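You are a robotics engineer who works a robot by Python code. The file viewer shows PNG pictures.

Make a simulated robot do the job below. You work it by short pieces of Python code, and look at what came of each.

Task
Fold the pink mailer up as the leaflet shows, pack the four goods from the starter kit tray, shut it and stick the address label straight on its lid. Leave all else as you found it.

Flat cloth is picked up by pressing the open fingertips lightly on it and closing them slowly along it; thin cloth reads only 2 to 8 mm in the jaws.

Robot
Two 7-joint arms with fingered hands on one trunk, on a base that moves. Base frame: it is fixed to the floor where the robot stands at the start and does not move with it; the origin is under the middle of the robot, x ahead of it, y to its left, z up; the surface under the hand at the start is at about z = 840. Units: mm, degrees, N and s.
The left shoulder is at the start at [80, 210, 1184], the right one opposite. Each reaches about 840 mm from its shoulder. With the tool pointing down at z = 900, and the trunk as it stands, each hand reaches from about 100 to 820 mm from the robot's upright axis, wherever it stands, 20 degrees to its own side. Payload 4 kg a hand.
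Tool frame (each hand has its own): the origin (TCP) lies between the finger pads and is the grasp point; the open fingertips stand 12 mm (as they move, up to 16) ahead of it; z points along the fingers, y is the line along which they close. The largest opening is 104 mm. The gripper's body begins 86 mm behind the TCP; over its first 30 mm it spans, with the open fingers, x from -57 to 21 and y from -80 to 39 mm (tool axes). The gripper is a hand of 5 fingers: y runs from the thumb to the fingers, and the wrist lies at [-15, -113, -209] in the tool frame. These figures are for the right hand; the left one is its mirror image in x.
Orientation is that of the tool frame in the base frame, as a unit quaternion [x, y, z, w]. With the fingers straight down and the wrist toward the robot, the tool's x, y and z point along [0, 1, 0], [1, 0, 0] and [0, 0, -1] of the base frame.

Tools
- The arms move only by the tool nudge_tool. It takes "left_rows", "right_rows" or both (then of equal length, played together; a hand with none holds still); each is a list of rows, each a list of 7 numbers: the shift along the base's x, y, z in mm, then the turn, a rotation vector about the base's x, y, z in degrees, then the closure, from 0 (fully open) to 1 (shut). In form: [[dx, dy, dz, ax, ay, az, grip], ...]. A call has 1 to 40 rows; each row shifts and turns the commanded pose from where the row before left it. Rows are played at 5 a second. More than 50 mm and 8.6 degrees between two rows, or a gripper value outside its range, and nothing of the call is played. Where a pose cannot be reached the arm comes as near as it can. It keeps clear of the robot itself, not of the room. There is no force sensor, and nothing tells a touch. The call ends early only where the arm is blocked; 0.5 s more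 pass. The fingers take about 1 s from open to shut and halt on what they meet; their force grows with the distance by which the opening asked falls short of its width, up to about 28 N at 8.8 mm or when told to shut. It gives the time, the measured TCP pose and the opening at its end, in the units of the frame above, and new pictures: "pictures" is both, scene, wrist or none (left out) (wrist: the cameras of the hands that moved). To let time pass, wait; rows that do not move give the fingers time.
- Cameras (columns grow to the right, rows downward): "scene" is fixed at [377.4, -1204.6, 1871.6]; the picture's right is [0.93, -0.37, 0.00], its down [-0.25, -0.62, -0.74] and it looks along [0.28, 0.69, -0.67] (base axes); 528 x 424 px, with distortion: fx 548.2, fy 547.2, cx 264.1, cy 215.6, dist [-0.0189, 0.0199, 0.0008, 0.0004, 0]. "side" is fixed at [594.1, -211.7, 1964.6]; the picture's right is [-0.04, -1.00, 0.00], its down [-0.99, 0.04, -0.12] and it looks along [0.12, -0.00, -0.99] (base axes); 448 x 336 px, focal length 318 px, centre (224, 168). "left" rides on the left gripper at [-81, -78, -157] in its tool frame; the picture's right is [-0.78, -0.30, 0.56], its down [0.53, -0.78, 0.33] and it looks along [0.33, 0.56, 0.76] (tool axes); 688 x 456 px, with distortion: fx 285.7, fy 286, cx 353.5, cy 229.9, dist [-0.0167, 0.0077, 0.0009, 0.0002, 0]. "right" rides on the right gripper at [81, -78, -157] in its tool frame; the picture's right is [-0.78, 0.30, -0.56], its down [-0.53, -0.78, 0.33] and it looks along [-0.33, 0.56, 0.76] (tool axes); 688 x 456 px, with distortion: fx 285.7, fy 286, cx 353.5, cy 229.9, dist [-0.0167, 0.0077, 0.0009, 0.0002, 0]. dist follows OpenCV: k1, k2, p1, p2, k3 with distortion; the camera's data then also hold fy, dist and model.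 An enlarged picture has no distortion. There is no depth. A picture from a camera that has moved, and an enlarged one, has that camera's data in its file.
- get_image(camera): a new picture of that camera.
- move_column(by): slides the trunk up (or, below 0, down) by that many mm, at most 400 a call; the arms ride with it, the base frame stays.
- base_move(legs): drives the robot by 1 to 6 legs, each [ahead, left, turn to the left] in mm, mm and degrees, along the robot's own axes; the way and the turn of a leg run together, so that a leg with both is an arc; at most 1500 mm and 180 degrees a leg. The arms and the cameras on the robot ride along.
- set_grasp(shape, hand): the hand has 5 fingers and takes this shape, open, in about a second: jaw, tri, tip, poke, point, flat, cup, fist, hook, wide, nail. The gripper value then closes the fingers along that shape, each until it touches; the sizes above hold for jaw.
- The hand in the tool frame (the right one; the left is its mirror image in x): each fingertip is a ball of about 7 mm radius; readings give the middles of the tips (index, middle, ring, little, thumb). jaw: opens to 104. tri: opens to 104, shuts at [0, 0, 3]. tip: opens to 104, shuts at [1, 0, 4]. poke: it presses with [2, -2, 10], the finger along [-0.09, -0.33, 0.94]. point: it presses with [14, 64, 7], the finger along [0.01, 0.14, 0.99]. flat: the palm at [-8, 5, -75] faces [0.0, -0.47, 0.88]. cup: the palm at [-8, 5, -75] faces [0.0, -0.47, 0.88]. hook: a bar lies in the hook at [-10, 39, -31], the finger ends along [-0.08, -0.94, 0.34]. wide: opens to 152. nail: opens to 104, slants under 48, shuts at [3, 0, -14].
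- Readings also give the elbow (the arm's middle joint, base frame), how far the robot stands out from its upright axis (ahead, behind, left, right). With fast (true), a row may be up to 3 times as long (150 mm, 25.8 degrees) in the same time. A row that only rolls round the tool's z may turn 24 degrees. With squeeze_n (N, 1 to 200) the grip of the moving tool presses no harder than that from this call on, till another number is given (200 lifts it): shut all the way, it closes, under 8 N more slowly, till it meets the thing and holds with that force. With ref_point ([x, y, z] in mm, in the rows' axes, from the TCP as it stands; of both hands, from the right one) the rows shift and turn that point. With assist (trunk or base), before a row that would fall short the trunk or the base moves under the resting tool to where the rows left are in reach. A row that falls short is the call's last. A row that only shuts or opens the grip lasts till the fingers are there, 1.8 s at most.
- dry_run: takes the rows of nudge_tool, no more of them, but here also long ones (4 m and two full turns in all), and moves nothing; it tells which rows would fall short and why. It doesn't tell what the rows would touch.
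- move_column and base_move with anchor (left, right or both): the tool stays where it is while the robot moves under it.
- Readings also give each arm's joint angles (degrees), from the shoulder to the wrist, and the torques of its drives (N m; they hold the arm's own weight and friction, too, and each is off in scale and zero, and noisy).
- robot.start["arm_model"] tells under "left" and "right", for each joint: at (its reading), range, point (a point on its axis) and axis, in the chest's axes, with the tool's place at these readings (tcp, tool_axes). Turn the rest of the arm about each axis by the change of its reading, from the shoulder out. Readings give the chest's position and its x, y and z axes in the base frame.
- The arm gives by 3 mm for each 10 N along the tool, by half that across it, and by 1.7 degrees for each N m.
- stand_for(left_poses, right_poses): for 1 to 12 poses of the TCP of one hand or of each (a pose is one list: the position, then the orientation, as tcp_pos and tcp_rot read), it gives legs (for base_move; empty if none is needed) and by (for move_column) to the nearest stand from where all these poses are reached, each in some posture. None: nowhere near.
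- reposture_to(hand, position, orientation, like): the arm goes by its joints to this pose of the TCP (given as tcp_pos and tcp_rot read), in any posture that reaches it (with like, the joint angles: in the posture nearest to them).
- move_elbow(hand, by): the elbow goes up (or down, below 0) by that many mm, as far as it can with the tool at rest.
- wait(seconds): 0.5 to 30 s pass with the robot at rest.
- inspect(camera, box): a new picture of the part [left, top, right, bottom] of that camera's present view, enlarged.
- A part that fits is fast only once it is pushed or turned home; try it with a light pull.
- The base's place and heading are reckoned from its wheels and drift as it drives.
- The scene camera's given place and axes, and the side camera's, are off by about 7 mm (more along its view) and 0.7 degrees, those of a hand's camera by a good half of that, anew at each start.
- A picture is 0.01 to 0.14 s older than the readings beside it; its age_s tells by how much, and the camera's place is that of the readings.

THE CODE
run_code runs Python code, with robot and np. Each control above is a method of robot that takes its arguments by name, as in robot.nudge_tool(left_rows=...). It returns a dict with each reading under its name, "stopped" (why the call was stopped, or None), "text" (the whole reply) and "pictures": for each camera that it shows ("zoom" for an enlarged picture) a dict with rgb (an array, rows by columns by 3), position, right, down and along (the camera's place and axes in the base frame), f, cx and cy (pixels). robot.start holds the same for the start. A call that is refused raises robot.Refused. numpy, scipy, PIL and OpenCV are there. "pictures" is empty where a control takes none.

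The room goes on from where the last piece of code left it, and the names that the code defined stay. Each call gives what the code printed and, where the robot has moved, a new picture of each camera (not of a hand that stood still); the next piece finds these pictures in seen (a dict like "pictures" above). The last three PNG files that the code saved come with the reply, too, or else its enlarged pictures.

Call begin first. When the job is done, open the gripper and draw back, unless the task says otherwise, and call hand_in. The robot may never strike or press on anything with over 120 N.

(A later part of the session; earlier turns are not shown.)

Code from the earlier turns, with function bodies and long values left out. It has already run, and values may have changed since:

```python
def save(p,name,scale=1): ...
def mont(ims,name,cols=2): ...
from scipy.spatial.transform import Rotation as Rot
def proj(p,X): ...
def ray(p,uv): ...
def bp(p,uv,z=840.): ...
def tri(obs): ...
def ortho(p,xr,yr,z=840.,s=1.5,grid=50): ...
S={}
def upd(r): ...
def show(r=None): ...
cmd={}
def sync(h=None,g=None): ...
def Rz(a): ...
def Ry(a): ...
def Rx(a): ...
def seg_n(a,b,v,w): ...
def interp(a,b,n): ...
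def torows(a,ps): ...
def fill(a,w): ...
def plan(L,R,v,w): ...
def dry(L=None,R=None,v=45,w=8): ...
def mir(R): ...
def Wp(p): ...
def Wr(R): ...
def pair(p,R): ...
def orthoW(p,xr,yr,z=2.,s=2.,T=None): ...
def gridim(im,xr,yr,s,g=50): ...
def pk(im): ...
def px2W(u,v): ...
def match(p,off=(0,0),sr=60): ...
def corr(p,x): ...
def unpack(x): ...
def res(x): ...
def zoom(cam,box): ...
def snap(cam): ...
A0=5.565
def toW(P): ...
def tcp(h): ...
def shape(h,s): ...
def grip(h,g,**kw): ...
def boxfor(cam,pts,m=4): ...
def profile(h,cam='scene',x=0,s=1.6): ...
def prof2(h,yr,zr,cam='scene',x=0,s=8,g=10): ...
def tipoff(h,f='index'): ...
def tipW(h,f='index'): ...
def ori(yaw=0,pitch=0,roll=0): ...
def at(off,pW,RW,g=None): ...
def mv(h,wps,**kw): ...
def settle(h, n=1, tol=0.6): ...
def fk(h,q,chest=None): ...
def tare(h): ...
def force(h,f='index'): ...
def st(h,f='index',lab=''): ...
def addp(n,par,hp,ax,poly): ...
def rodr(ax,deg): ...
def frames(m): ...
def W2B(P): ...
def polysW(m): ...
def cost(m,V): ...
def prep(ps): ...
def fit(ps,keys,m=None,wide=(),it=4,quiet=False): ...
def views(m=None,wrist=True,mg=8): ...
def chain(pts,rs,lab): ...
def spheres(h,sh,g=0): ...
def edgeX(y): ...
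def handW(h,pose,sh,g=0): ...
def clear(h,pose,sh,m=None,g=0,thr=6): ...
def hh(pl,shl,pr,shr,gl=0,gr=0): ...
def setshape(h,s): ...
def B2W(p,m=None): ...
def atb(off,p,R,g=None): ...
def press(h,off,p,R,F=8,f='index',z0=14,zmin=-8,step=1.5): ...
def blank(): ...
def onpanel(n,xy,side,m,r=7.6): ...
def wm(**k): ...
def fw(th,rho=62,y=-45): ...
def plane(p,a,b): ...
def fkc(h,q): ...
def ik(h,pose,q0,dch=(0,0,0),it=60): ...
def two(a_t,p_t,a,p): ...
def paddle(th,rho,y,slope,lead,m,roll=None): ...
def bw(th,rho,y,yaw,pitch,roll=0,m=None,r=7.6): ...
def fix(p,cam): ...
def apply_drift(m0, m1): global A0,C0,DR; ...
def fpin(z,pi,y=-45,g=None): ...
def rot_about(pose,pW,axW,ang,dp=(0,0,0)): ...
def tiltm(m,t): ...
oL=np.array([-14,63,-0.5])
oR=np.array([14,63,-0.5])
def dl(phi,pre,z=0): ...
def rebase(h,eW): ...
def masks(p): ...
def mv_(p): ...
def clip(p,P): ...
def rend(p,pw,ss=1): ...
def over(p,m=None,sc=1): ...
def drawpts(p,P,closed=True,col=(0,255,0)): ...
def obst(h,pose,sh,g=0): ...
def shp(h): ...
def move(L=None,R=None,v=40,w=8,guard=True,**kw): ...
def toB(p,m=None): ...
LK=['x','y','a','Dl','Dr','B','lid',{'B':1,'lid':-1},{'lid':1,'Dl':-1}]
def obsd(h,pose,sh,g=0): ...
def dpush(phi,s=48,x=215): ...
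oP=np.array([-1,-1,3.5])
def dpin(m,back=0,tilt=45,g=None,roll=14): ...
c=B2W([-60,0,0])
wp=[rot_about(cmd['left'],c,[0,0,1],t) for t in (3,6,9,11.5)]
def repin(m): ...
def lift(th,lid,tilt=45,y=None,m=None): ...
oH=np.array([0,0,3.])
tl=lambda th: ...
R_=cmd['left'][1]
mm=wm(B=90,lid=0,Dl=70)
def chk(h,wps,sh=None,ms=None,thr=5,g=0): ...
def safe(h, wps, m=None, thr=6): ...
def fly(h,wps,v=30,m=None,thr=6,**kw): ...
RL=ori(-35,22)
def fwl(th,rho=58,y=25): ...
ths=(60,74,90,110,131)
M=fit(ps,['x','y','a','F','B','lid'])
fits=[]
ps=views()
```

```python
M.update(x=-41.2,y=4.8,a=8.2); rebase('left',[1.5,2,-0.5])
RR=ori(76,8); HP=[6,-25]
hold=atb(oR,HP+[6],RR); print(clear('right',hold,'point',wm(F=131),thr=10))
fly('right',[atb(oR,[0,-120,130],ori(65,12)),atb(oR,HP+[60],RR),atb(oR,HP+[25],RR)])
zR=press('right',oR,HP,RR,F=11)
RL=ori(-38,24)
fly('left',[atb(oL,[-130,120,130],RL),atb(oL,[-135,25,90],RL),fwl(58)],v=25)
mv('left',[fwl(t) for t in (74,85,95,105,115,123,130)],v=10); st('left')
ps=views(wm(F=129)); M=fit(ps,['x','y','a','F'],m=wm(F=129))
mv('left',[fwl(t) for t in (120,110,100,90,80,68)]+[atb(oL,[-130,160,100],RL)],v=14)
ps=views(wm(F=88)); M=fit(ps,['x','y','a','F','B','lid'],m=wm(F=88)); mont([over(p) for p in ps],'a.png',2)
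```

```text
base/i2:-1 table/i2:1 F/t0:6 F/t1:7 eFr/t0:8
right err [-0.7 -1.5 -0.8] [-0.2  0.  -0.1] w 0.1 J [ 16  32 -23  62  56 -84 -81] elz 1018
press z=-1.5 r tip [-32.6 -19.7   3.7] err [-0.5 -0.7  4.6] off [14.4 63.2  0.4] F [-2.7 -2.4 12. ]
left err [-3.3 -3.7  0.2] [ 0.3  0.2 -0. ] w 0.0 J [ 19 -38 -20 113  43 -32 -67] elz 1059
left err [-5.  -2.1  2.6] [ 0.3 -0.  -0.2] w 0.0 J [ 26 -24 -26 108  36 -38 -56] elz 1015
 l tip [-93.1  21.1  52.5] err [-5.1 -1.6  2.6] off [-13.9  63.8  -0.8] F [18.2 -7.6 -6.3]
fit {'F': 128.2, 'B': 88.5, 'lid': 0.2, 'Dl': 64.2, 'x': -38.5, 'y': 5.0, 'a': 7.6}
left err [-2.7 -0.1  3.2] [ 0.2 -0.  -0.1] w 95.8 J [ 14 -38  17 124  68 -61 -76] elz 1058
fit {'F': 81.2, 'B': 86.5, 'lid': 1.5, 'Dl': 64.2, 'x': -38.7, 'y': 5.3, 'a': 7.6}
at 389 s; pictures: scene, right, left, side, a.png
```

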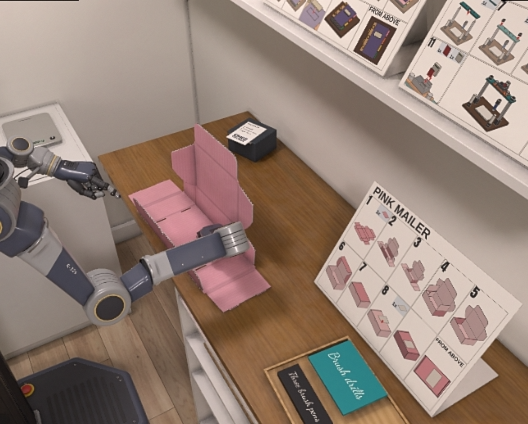

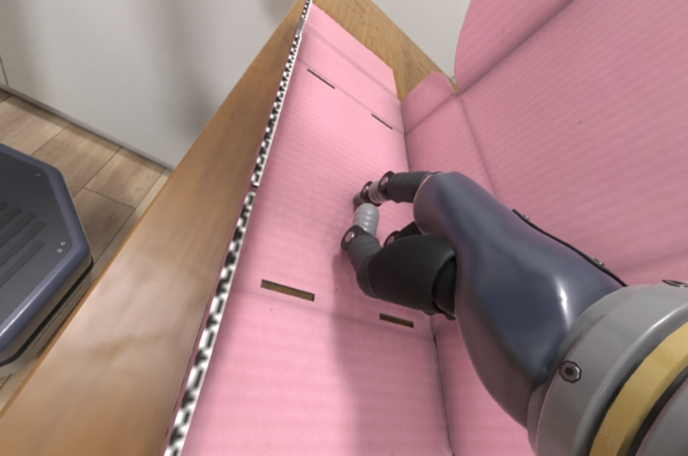

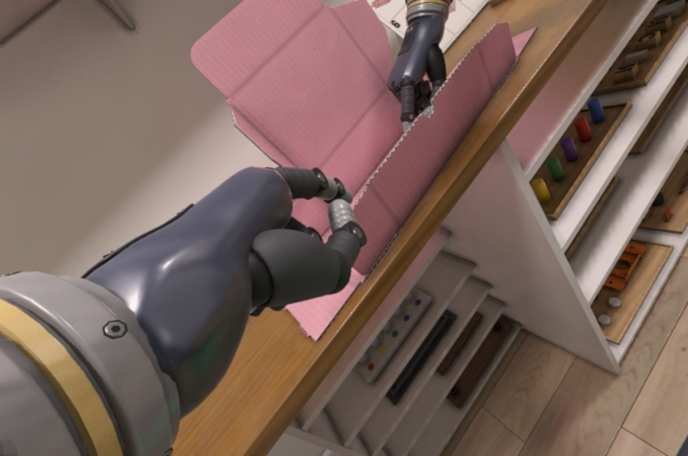

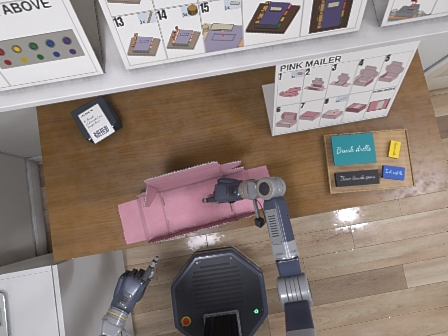

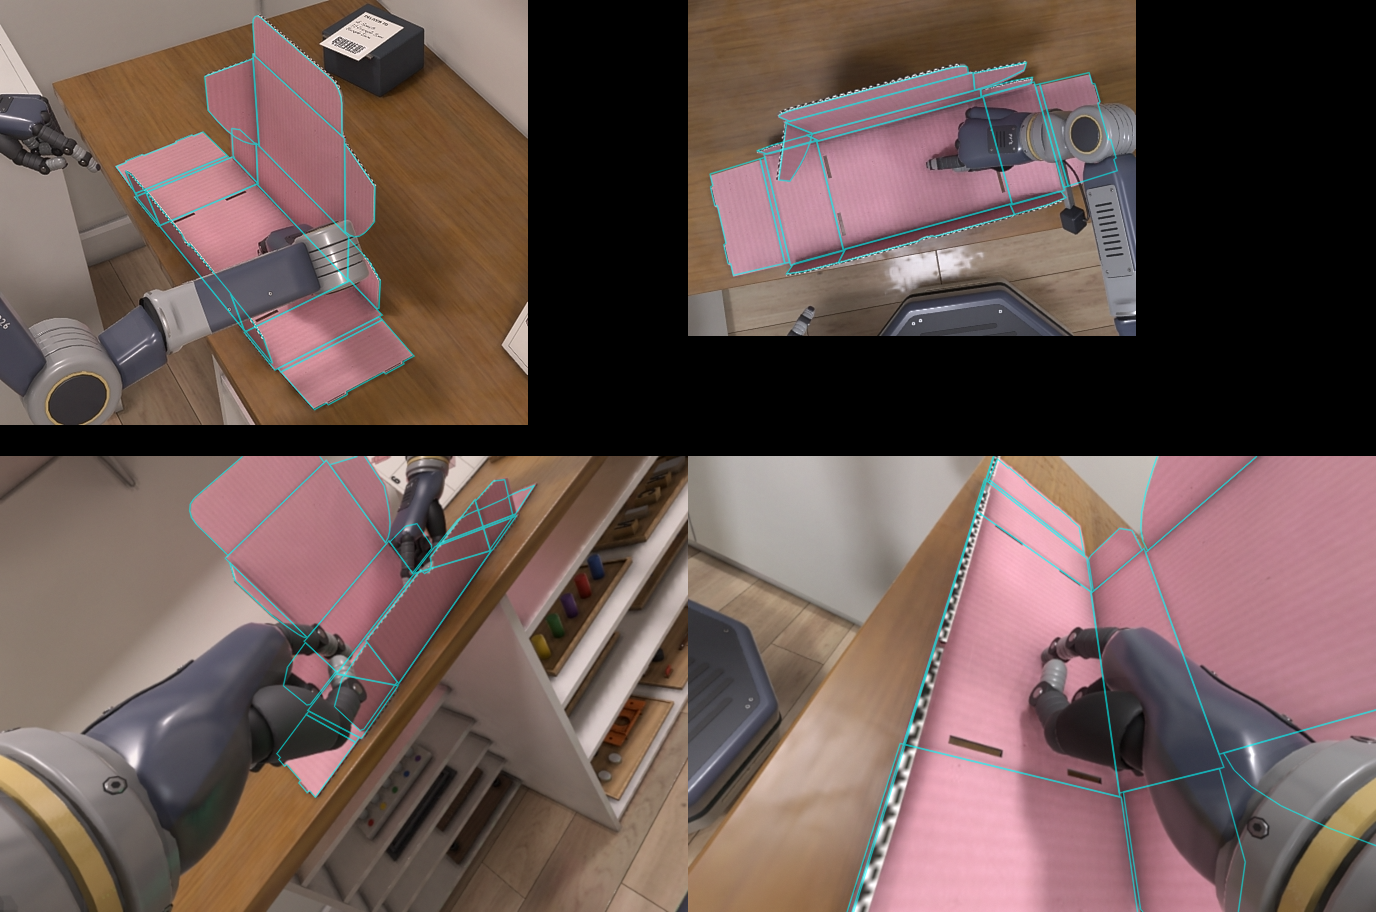

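```python
def errW(h): return toW(tcp(h)[0])-toW(cmd[h][0])
def trim(h,n=3):
    # free air: average the pose error over a few tiny moves, then take it out
    es=[];as_=[]
    for k in range(n):
        es.append(errW(h)); as_.append((tcp(h)[1]*cmd[h][1].inv()).as_rotvec())
        if k<n-1:
            d=1.0*(-1)**k; upd(robot.nudge_tool(**{h+'_rows':[[0,0,d,0,0,0,float(cmd[h][2])]]})); cmd[h][0]=cmd[h][0]+[0,0,d]
    e=np.mean(es,0); rebase(h,e); cmd[h][1]=Rot.from_rotvec(np.mean(as_,0))*cmd[h][1]; return np.round(e,1)
fly('left',[atb(oL,[-135,25,90],RL),fwl(66)],v=25); print(trim('left'))
mv('left',[fwl(t) for t in (74,85,95,105,115,123,131)],v=10); st('left')
ps=views(wm(F=129)); M=fit(ps,['x','y','a','F'],m=wm(F=129))
mv('left',[fwl(t) for t in (120,110,100,90,80,68)]+[atb(oL,[-120,160,130],RL)],v=14)
ps=views(wm(F=88)); M=fit(ps,['x','y','a','F','B','lid'],m=wm(F=88)); mont([over(p) for p in ps[1::2]],'a.png',2)
```

```text
left err [-4.4 -2.   2. ] [ 0.2 -0.  -0.1] w 95.8 J [ 18 -36 -19 113  42 -34 -65] elz 1054
[-3.9 -1.6  1.2]
left err [-0.8 -0.5  2.1] [-0.4 -0.1 -0.6] w 0.0 J [ 23 -22 -23 106  38 -39 -56] elz 1012
 l tip [-84.9  22.7  51.2] err [-0.8 -0.5  2.1] off [-14.2  64.3   0.3] F [18.1 -8.5 -5.9]
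fit {'F': 129, 'B': 86.5, 'lid': 1.5, 'Dl': 64.2, 'x': -38.7, 'y': 6.3, 'a': 7.5}
left err [-1.2  0.6 -0.5] [-0.3  0.1  0. ] w 95.9 J [ 17 -34  17 128  65 -67 -70] elz 1043
fit {'F': 87.8, 'B': 86.8, 'lid': 0.8, 'Dl': 64.2, 'x': -38.7, 'y': 5.8, 'a': 7.2}
at 399 s; pictures: scene, right, left, side, a.png
```

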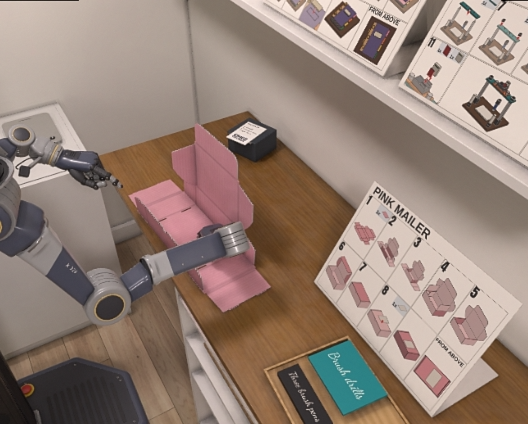

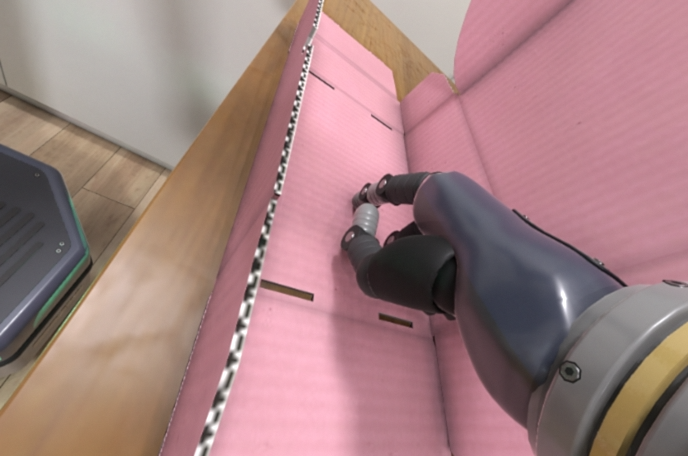

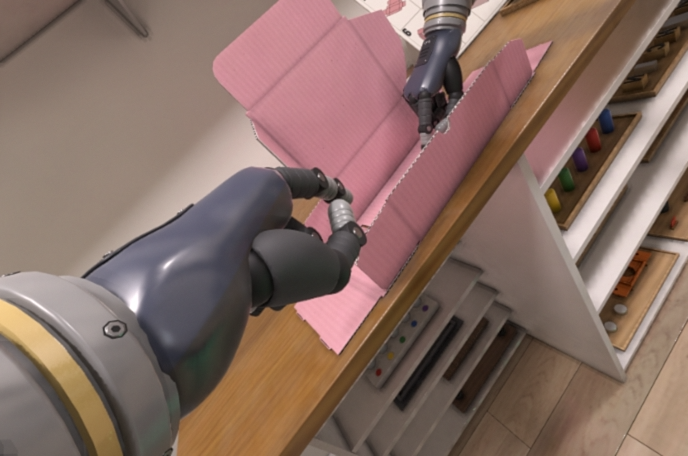

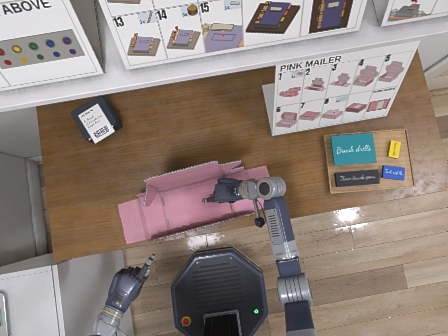

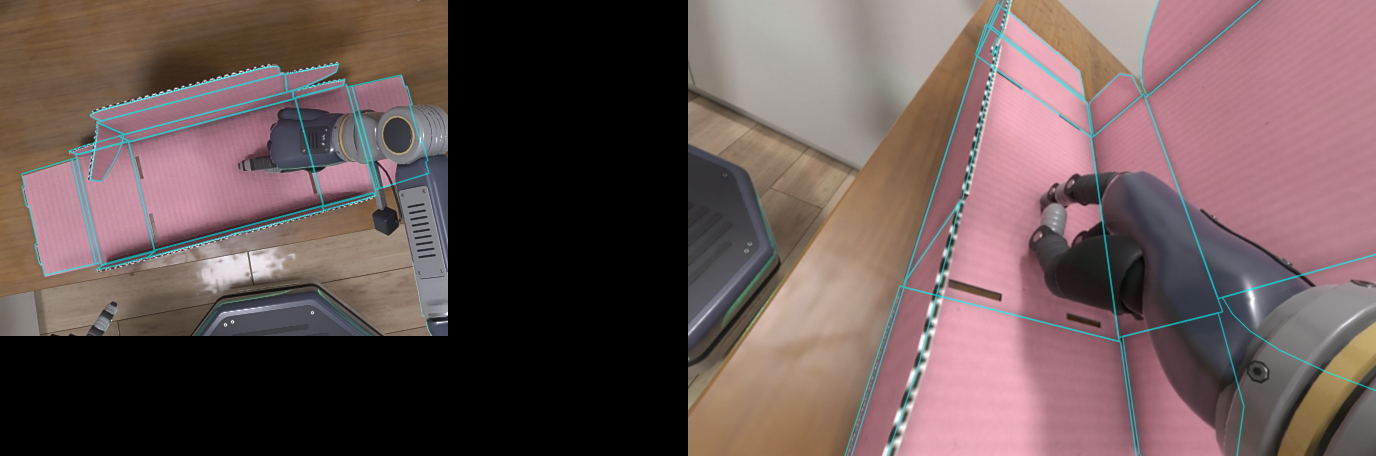

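```python
RLb=ori(-85,22); RRp=ori(18,33)
back=lambda gap: at(oL,onpanel('lid',(286,88),-1,M,7.6+gap),Rz(M['a'])*RLb)
def dun(phi,s=48,x=235): return at(oR,onpanel('Dl',(x,107.5+s),1,wm(Dl=phi)),Rz(M['a'])*RRp)
mv('right',[atb(oR,HP+[30],RR)],v=15,quiet=True)
fly('right',[atb(oR,[-10,-25,130],ori(65,12)),atb(oR,[-30,20,170],ori(35,25)),atb(oR,[-10,80,165],RRp),dun(84)],thr=4); print(trim('right'))
fly('left',[atb(oL,[-40,230,200],ori(-60,22)),atb(oL,[105,215,225],RLb),back(15),back(8)]); print(trim('left'))
phs=(64,40,20,0,-22)
mv('left',[back(0)],v=5,quiet=True)
chk('right',[dun(p) for p in phs],ms=[wm(Dl=p) for p in phs]); print(clear('left',cmd['left'],'point',wm(Dl=-22)))
mv('right',[dun(p) for p in (70,55,40,25,10,0,-10,-18)],v=8)
ps=views(wm(Dl=-18)); M=fit(ps,['x','y','a','Dl','B','lid'],m=wm(Dl=-18)); a=[over(p) for p in ps[:2]]
mv('right',[dun(p) for p in (0,20,35)]+[atb(oR,[0,110,165],RRp)],v=12,quiet=True)
ps=views(); M=fit(ps,['x','y','a','Dl','B','lid'],wide=['Dl']); mont(a+[over(p) for p in ps[:2]],'a.png',2)
```

```text
right err [-0.9 -1.  -2.2] [ 0.1 -0.1 -0.1] w 95.9 J [  7   6 -51 102 -24 -40  30] elz 983
[-1.3 -0.4 -1.4]
left err [-0.3  0.4  1.4] [-0.1  0.2  0.1] w 95.9 J [ 21  52 -12  55  69 -97 -76] elz 1083
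[-0.2  0.5  1.1]
0 Dl/i2:-0 |  
1 Dl/i2:-0 |  
2 Dl/i2:-1 |  hands 49 t2-i1
3 Dl/i2:-0 |  hands 39 t2-i1
4 Dl/i2:-0 |  hands 28 t2-i1
T/i1:-1 T/i2:-0 lid/i2:-0 lid/i1:6
right err [ 0.6 -0.5 -0.6] [ 0.1 -0.   0.1] w 95.9 J [ -4  25 -52  86 -26 -44  48] elz 1006
fit {'F': 87.8, 'B': 102.8, 'lid': -3.2, 'Dl': 19.8, 'x': -21.0, 'y': 32.8, 'a': -12.1}
right err [1.7 1.1 2.6] [0.  0.3 0.3] w 95.9 J [-19  23 -48  88 -45 -70  67] elz 1000
fit {'F': 87.8, 'B': 102.8, 'lid': -0.5, 'Dl': 26.8, 'x': -19.0, 'y': 37.0, 'a': -14.9}
at 419 s; pictures: scene, right, left, side, a.png
```

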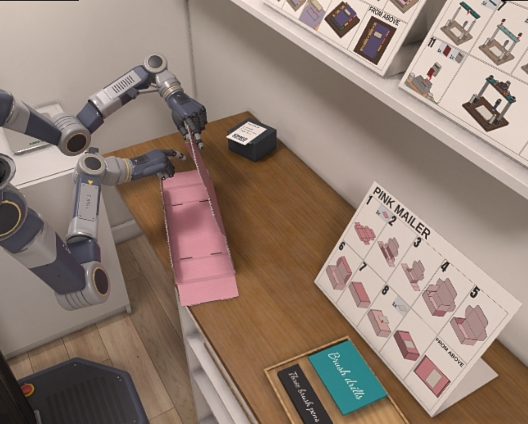

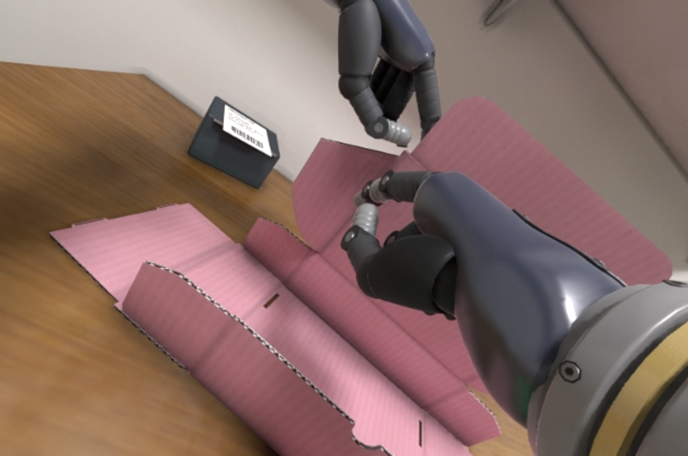

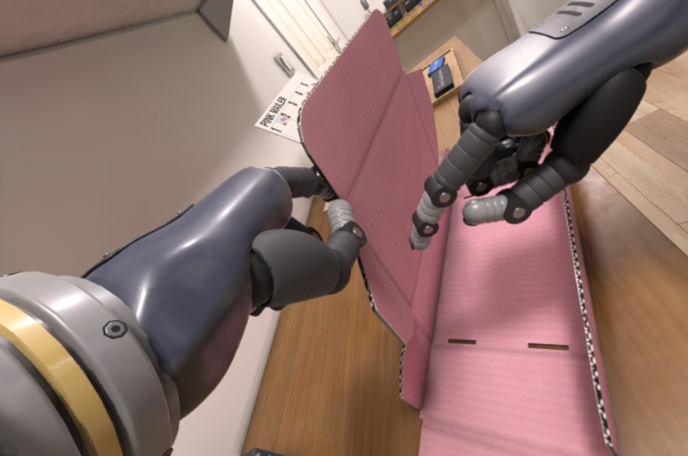

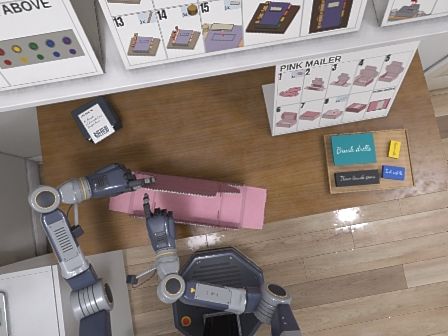

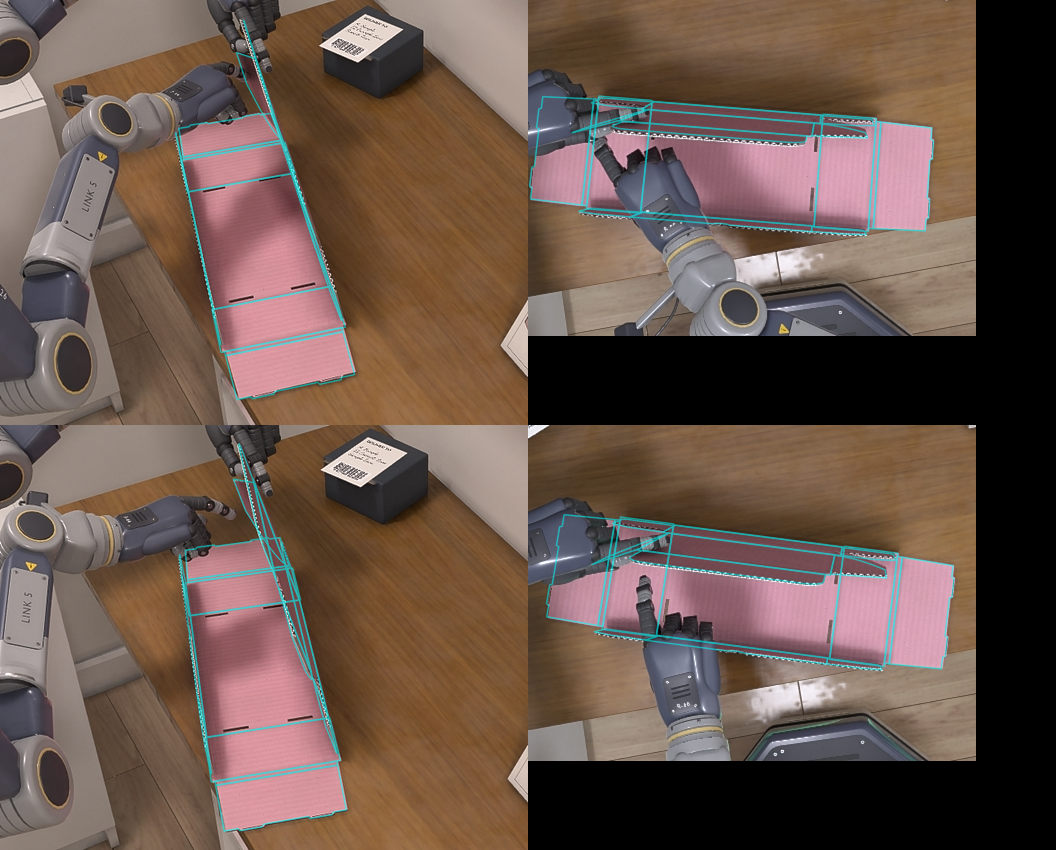

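```python
mv('right',[(cmd['right'][0]+Rz(A0).apply([-50,-10,10]),None)],v=20,quiet=True)
p=toW(cmd['left'][0]+cmd['left'][1].apply(oL)); R_=Rz(-A0)*cmd['left'][1]
mv('left',[at(oL,p+[35,0,0],R_),at(oL,p+[70,-5,0],Rz(15)*R_)],v=5,quiet=True)
p=toW(cmd['left'][0]+cmd['left'][1].apply(oL)); R_=Rz(-A0)*cmd['left'][1]
ps=views(); M=fit(ps,['x','y','a','Dl','B','lid','F'],wide=['B']); mont([over(p) for p in ps],'a.png',2); print(toB(p))
```

```text
right err [-0.5  0.3  4.4] [0.  0.3 0.3] w 95.9 J [-18  17 -52  97 -49 -76  65] elz 993
fit {'F': 88.5, 'B': 90.0, 'lid': -2.0, 'Dl': 26.2, 'x': -19.5, 'y': 35.5, 'a': -14.6}
[111.70132832  95.51713223 210.12021507]
at 422 s; pictures: scene, right, left, side, a.png
```

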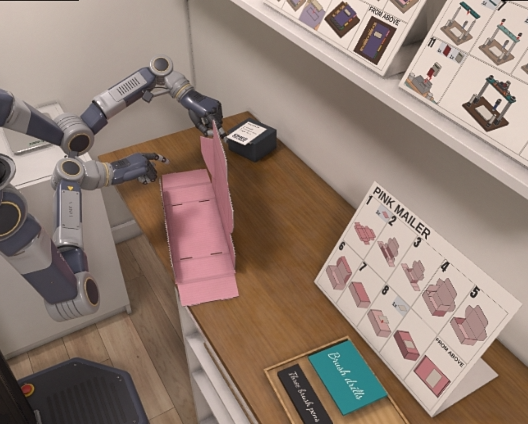

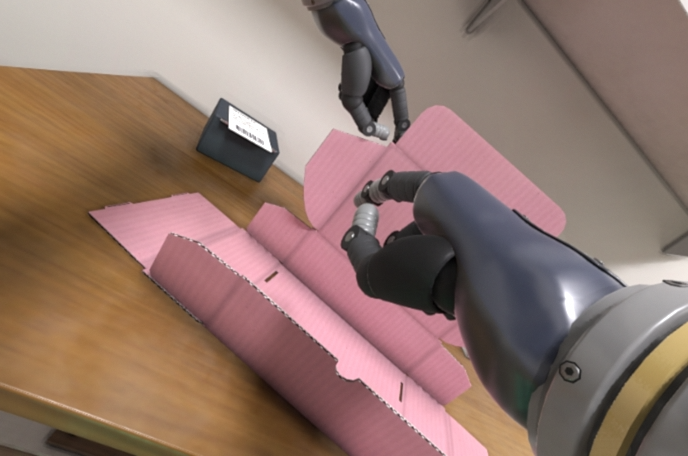

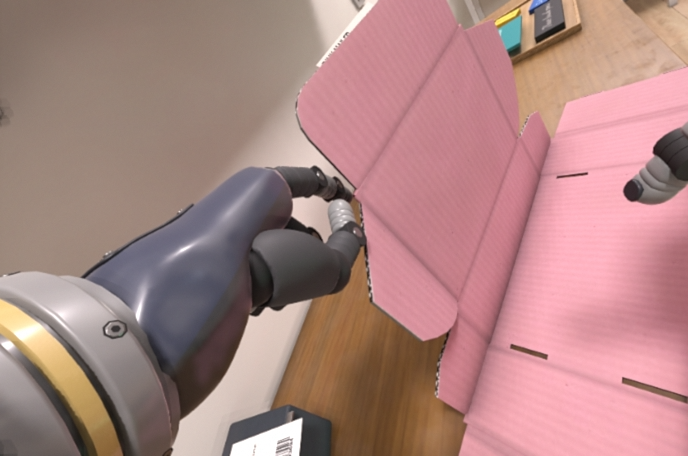

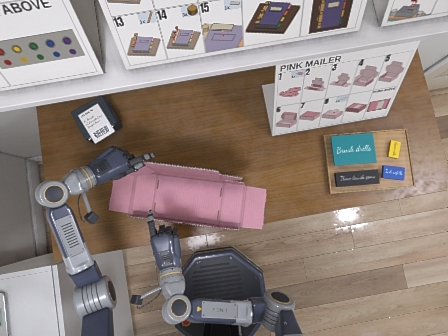

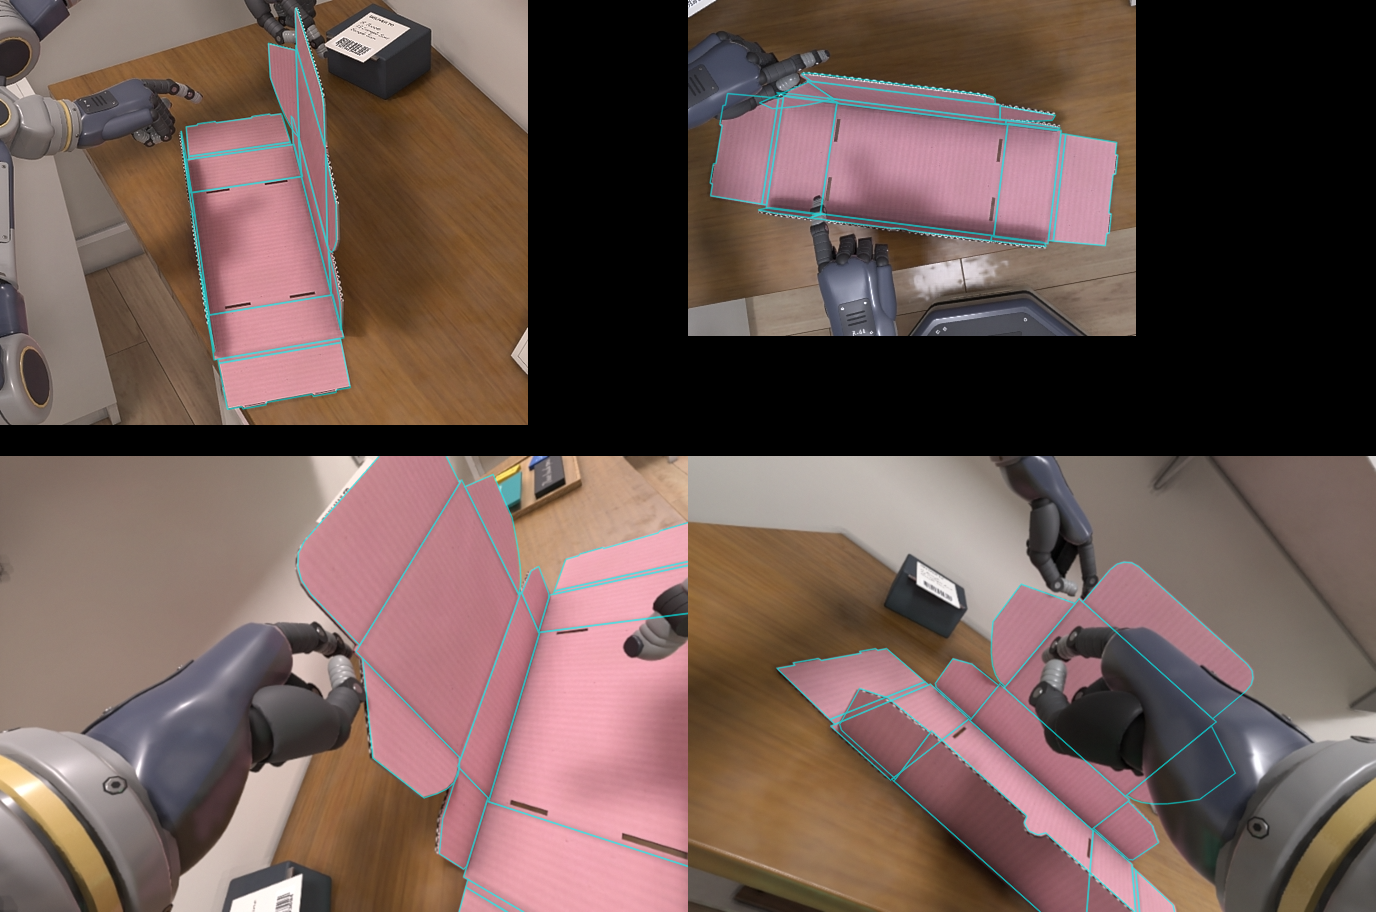

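```python
EK=['eFl','eFr','eBl','eBr']
M=fit(ps,EK+['F'])
fly('right',[atb(oR,[-60,20,170],ori(40,22)),atb(oR,[0,-25,140],ori(70,10)),atb(oR,HP+[60],RR),atb(oR,HP+[25],RR)]); print(trim('right'))
zR=press('right',oR,HP,RR,F=12)
RL=ori(-12,30)
def dunl(phi,s=50,x=222,m=None): return at(oL,onpanel('Dl',(x,107.5+s),1,dict(m or M,Dl=phi)),Rz(M['a'])*RL)
fly('left',[atb(oL,[115,215,225],ori(-55,22)),atb(oL,[20,230,200],ori(-35,25)),atb(oL,[10,150,155],RL),dunl(42)]); print(trim('left'))
mv('left',[dunl(p) for p in (26,15,5,-5,-15)],v=8)
ps=views(); M2=fit(ps,['x','y','a','Dl','B','lid',{'B':1,'Dl':-2}],m=wm(Dl=5,B=84))
mv('left',[dunl(p) for p in (0,20,40)],v=12,quiet=True)
ps=views(); M=fit(ps,['x','y','a','Dl','B','lid'],wide=['Dl']); mont([over(p) for p in ps[:2]],'a.png',2)
```

```text
fit {'F': 88.5, 'B': 90.0, 'lid': -2.0, 'eFl': -1.2, 'eBl': -0.8, 'Dl': 26.2, 'eFr': 1.2, 'eBr': -0.5, 'x': -19.5, 'y': 35.5, 'a': -14.6}
right err [-0.3 -0.6  2.2] [-0.3  0.1 -0.1] w 95.9 J [ 19  20 -31  81  45 -69 -54] elz 995
[-0.4 -0.7  1.7]
press z=0.0 r tip [-19.2  11.5   5.3] err [0.9 1.1 3.2] off [14.3 63.8 -1.3] F [-2.7 -2.8 12.1]
Traceback (most recent call last):
  File "code61", line 8, in <module>
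    fly('left',[atb(oL,[115,215,225],ori(-55,22)),atb(oL,[20,230,200],ori(-35,25)),atb(oL,[10,150,155],RL),dunl(42)]); print(trim('left'))
    ~~~^^^^^^^^^^^^^^^^^^^^^^^^^^^^^^^^^^^^^^^^^^^^^^^^^^^^^^^^^^^^^^^^^^^^^^^^^^^^^^^^^^^^^^^^^^^^^^^^^^^^^^^^^^^^^^
  File "code55", line 15, in fly
    safe(h,wps,m,thr); return mv(h,wps,v=v,**kw)
                              ~~^^^^^^^^^^^^^^^^
  File "code14", line 9, in mv
    def mv(h,wps,**kw): return move(**{h[0].upper():wps},**kw)
                               ~~~~^^^^^^^^^^^^^^^^^^^^^^^^^^^
  File "code43", line 25, in move
    if 'would fall short' in t: raise RuntimeError('reach: '+t[:500])
                                ^^^^^^^^^^^^^^^^^^^^^^^^^^^^^^^^^^^^^
RuntimeError: reach: left hand would fall short: row 5 (row 5: joint 4 at its end (1 is at the shoulder); short by 8.0 mm and 1.0 degrees; another posture of the arm reaches the last pose; with assist the robot looks for a place from which the rows are in reach)
left fingertips at the last pose, as now bent (base frame): [[675.0, 37.0, 989.0], [601.0, 90.0, 1003.0], [602.0, 106.0, 1006.0], [604.0, 118.0, 1010.0], [635.0, 47.0, 995.0]]
at 431 s; pictures: scene, right, side
```

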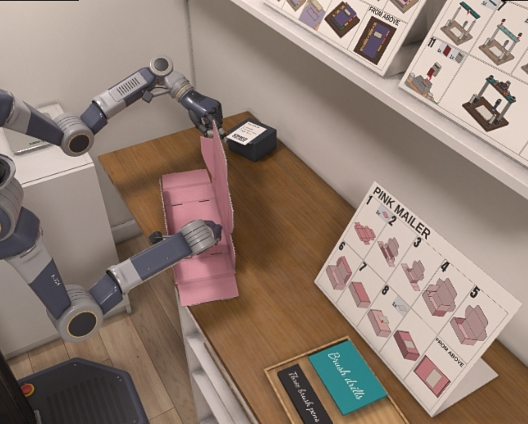

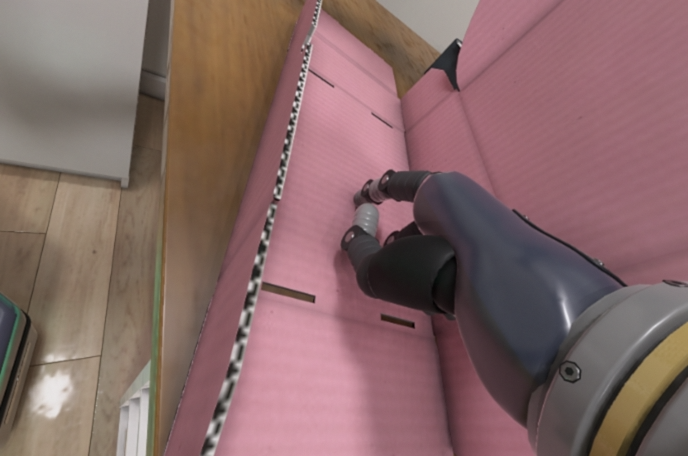

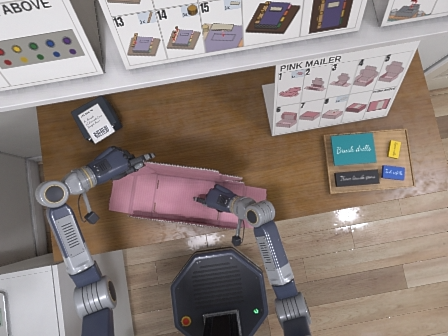

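```python
fly('left',[atb(oL,[108,150,238],ori(-45,22)),atb(oL,[70,190,235],ori(-35,24)),atb(oL,[10,190,200],ori(-25,26)),atb(oL,[10,150,155],RL),dunl(42)]); print(trim('left'))
mv('left',[dunl(p) for p in (26,15,5,-5,-15)],v=8)
ps=views(); M2=fit(ps,['x','y','a','Dl','B','lid',{'B':1,'Dl':-2}],m=wm(Dl=5,B=84))
mv('left',[dunl(p) for p in (0,20,40)],v=12,quiet=True)
ps=views(); M=fit(ps,['x','y','a','Dl','B','lid'],wide=['Dl']); mont([over(p) for p in ps[:2]],'a.png',2)
```

```text
left err [0.9 1.  0.9] [ 0.2  0.1 -0.4] w 95.8 J [ 24  10  -8  97  49 -57 -51] elz 982
[0.4 0.9 0.6]
left err [ 1.  -0.9 -1.5] [0.1 0.  0.1] w 0.0 J [ 22  18  -8  86  50 -53 -51] elz 988
fit {'F': 88.5, 'B': 75.5, 'lid': -4.0, 'eFl': -1.2, 'eBl': -0.8, 'Dl': 22.2, 'eFr': 1.2, 'eBr': -0.5, 'x': -19.5, 'y': 36.0, 'a': -14.4}
fit {'F': 88.5, 'B': 74.0, 'lid': -1.2, 'eFl': -1.2, 'eBl': -0.8, 'Dl': 25.5, 'eFr': 1.2, 'eBr': -0.5, 'x': -19.2, 'y': 36.5, 'a': -14.6}
at 440 s; pictures: scene, left, side, a.png
```

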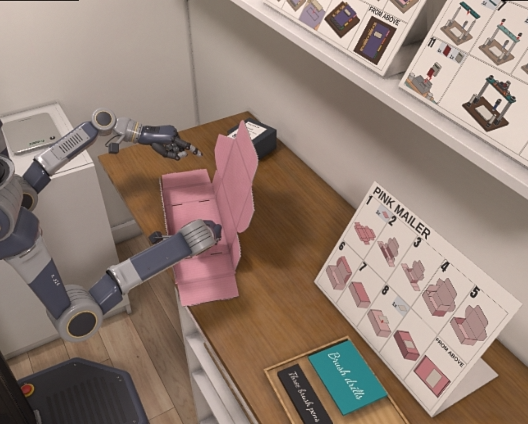

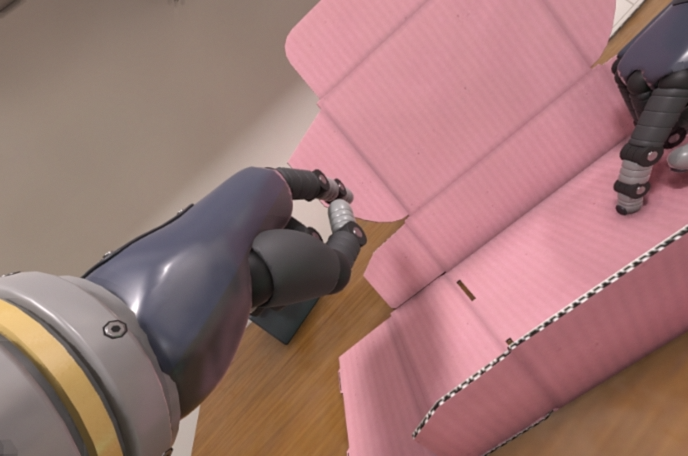

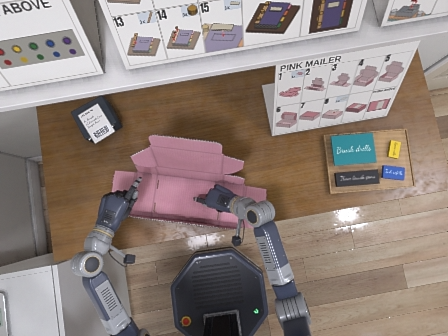

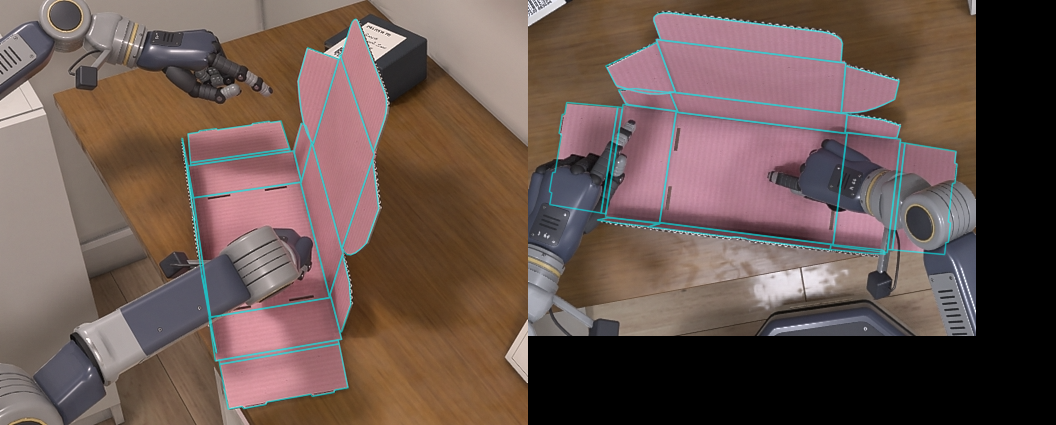

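```python
for k in EK: M[k]=0.
def pinchpose(Pf,Pt,zdir,shape_='tip'):
    Pf,Pt=np.array(Pf,float),np.array(Pt,float); d=np.linalg.norm(Pf-Pt); g=float(np.clip((117-d)/(100 if shape_=='tip' else 103),0,1))
    R=two((0,1,0),(0,0,1),Pf-Pt,zdir)
    return at(np.array([0,-0.6,3.4]),(Pf+Pt)/2,R,g)
def twist(phi,B,gap=0,up=0,lid=-2):
    m=wm(Dl=phi,B=B,lid=lid); Rl=frames(m)['lid'][0]; u=Rl[:,0]
    Pi=onpanel('lid',(279,99),-1,m,7.4+gap)+up*u; Pt=onpanel('Dl',(256,157),1,m,7.6+gap)+up*u
    return pinchpose(Pi,Pt,-u+0.35*Rl[:,2]*0)
setshape('left','tip')
seq=[(26,74,9,45),(26,74,9,0),(26,74,0,0),(10,80,0,0),(0,85,0,0),(-14,88,0,0)]
chk('left',[twist(*s) for s in seq],ms=[wm(Dl=s[0],B=s[1],lid=-2) for s in seq])
print([round(twist(*s)[2],2) for s in seq])
pre=[atb(oP,[30,190,260],ori(-30,20),0.4)]
print(dry(L=pre+[twist(*s) for s in seq])[:400])
```

```text
0 T/i1:-1 T/i2:1 |  
1 T/i1:-4 T/i0:-3 lid/i2:1 T/i2:1 lid/i1:4 Dl/i2:5 |  
2 lid/i2:-7 T/i2:-6 T/i1:-4 Dl/i2:-2 Dl/t2:-1 T/i0:2 lid/i1:2 |  
3 lid/i2:-6 T/i2:-4 T/i1:-3 Dl/i2:-2 Dl/t2:-1 lid/i1:2 T/i0:3 |  
4 lid/i2:-5 T/i2:-3 Dl/i2:-2 T/i1:-1 Dl/t2:-1 lid/i1:2 T/i0:4 |  
5 lid/i2:-3 T/i2:-2 Dl/i2:-1 Dl/t2:-1 T/i1:0 lid/i1:3 |  
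[0.43, 0.43, 0.52, 0.52, 0.53, 0.54]
left hand would fall short: row 11, 12, 15, 16 (row 11: joint 4 at its end (1 is at the shoulder); short by 6.0 mm and 7.0 degrees; no clear posture reaches the last pose from here; it does with the base 100.0 mm ahead and 0.0 to the left; it does with the tool turned by [20.0, -22.0, 6.0] degrees about the base axes; with assist the robot looks for a place from which the rows are in reach)
left f
at 442 s; pictures: scene, right, left, side
```

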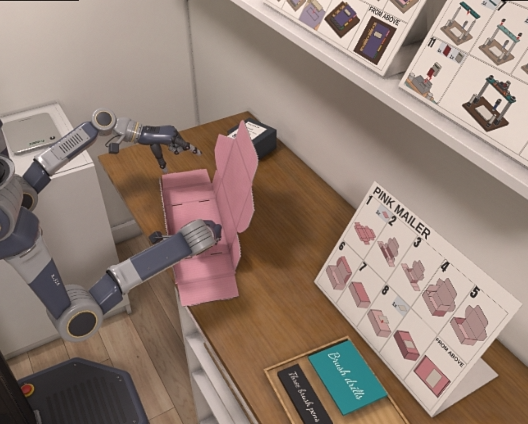

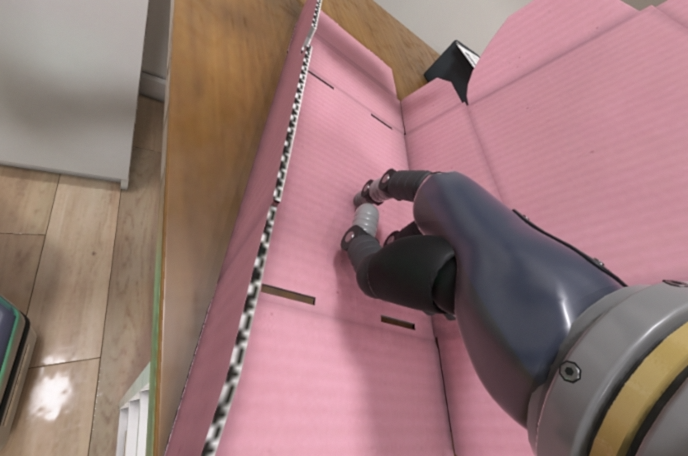

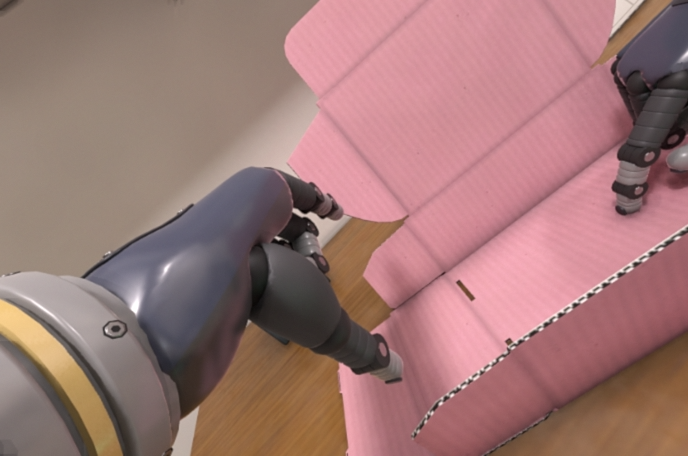

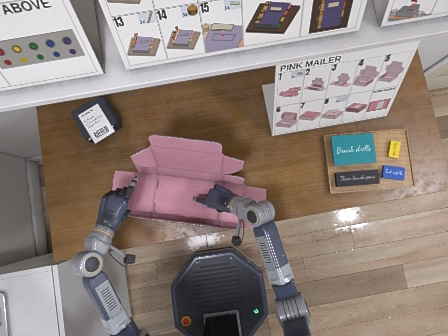

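```python
setshape('left','point'); RL=ori(-45,8)
fly('left',[atb(oL,[0,230,140],ori(-30,15)),atb(oL,[86,232,70],RL),atb(oL,[86,232,18],RL)]); print(trim('left'))
mv('right',[(cmd['right'][0]+[0,0,3],None)],quiet=True); st('right')
mv('left',[atb(oL,[86,232,5.5],RL)],v=4); st('left')
c=tipW('right'); p0=cmd['left']
wp=[]
for t in (2,6,10,14,18,21):
    w_=rot_about(p0,c,[0,0,1],t); wp.append(w_)
mv('left',wp,v=7,w=2); st('left')
M['a']+=19; ps=views(); M=fit(ps,['x','y','a','B','lid']); mont([over(p) for p in ps[:2]],'a.png',2); print(toB(tipW('left')),toB(tipW('right')))
```

```text
left err [ 1.2 -1.1 -1.6] [-0.  -0.2  0.3] w 0.0 J [  23   65   -9    2   58  -69 -102] elz 1138
[ 1.  -0.1 -1.1]
right err [-0.7  1.6  2.7] [ 1.1 -0.1  0.4] w 95.8 J [ 19  19 -30  76  48 -65 -59] elz 992
 r tip [-21.1  11.1   6. ] err [-0.5  1.7  2.7] off [14.  62.4  0.3] F [-1.9  0.1  9. ]
Traceback (most recent call last):
  File "code64", line 5, in <module>
    mv('left',[atb(oL,[86,232,5.5],RL)],v=4); st('left')
    ~~^^^^^^^^^^^^^^^^^^^^^^^^^^^^^^^^^^^^^^
  File "code14", line 9, in mv
    def mv(h,wps,**kw): return move(**{h[0].upper():wps},**kw)
                               ~~~~^^^^^^^^^^^^^^^^^^^^^^^^^^^
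  File "code43", line 25, in move
    if 'would fall short' in t: raise RuntimeError('reach: '+t[:500])
                                ^^^^^^^^^^^^^^^^^^^^^^^^^^^^^^^^^^^^^
RuntimeError: reach: left hand would fall short: row 2 (row 2: joint 4 at its end (1 is at the shoulder); short by 5.0 mm and 0.0 degrees; the last pose is in reach with the trunk moved by -50.0 mm; with assist the robot looks for a place from which the rows are in reach)
left fingertips at the last pose, as now bent (base frame): [[734.0, 123.0, 844.0], [709.0, 197.0, 893.0], [719.0, 208.0, 899.0], [729.0, 216.0, 903.0], [712.0, 147.0, 869.0]]
at 450 s; pictures: scene, left, side
```

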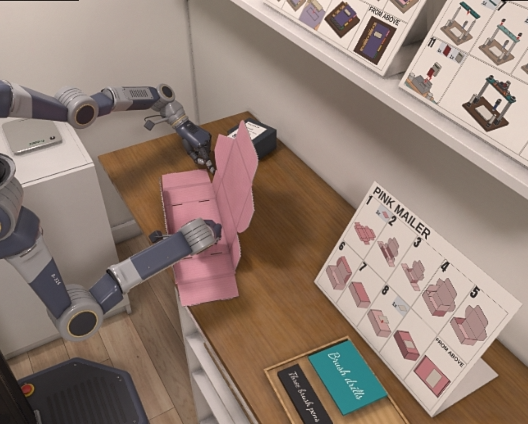

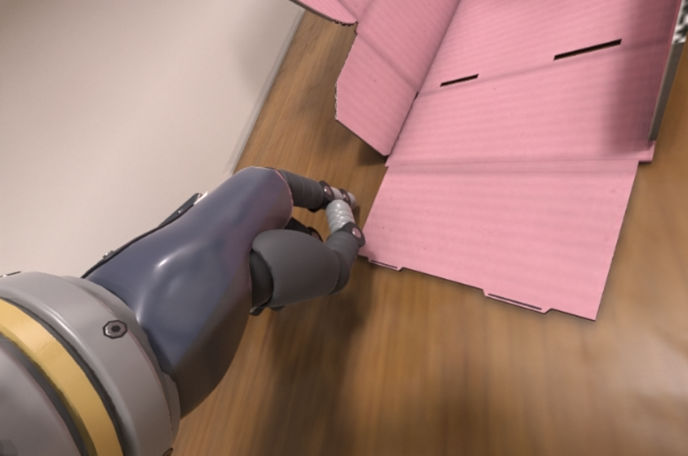

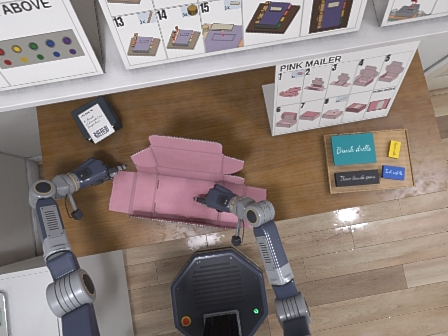

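```python
RL=ori(-22,10)
mv('left',[atb(oL,[84,232,18],RL)],v=10)
mv('right',[(cmd['right'][0]+[0,0,2],None)],quiet=True); st('right')
mv('left',[atb(oL,[84,232,5.5],RL)],v=4); st('left')
c=tipW('right'); p0=cmd['left']
wp=[]
for t in (2,6,10,14,18,21):
    w_=rot_about(p0,c,[0,0,1],t); P=toW(w_[0]+w_[1].apply(oL)); wp.append(at(oL,P,Rz(M['a'])*RL))
mv('left',wp,v=7,w=2); st('left')
M['a']+=19; ps=views(); M=fit(ps,['x','y','a','B','lid']); mont([over(p) for p in ps[:2]],'a.png',2); print(toB(tipW('left')),toB(tipW('right')))
```

```text
left err [-1.5  0.8  1.2] [-0.3  0.2  0.1] w 0.0 J [ 27  37 -10  51  49 -64 -67] elz 1032
 r tip [-20.2   9.6   4.9] err [0.6 1.2 1.5] off [13.8 61.2  1.5] F [-0.6  0.5  5.2]
left err [-1.2  0.4 -0.5] [-0.3  0.2 -0.2] w 96.1 J [ 27  37 -10  48  49 -62 -69] elz 1033
 l tip [118.5 239.6   5.3] err [-1.1  0.5 -0.5] off [-15.1  62.8  -0.8] F [1.1 0.2 0.6]
left err [ 0.  -1.2  1.9] [-0.5 -0.1 -0. ] w 0.0 J [ 37  23  -8  68  48 -74 -73] elz 1001
 l tip [ 28.7 274.    7.5] err [-0.1 -1.2  1.9] off [-14.   63.2  -0.1] F [3.1 1.  5.2]
fit {'F': 88.5, 'B': 81.0, 'lid': -9.2, 'Dl': 25.5, 'x': -20.7, 'y': 36.3, 'a': -12.8}
[ -4.34594695 242.70399731   7.54532913] [  5.3883176  -26.31944955   5.94285663]
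at 458 s; pictures: scene, right, left, side, a.png
```

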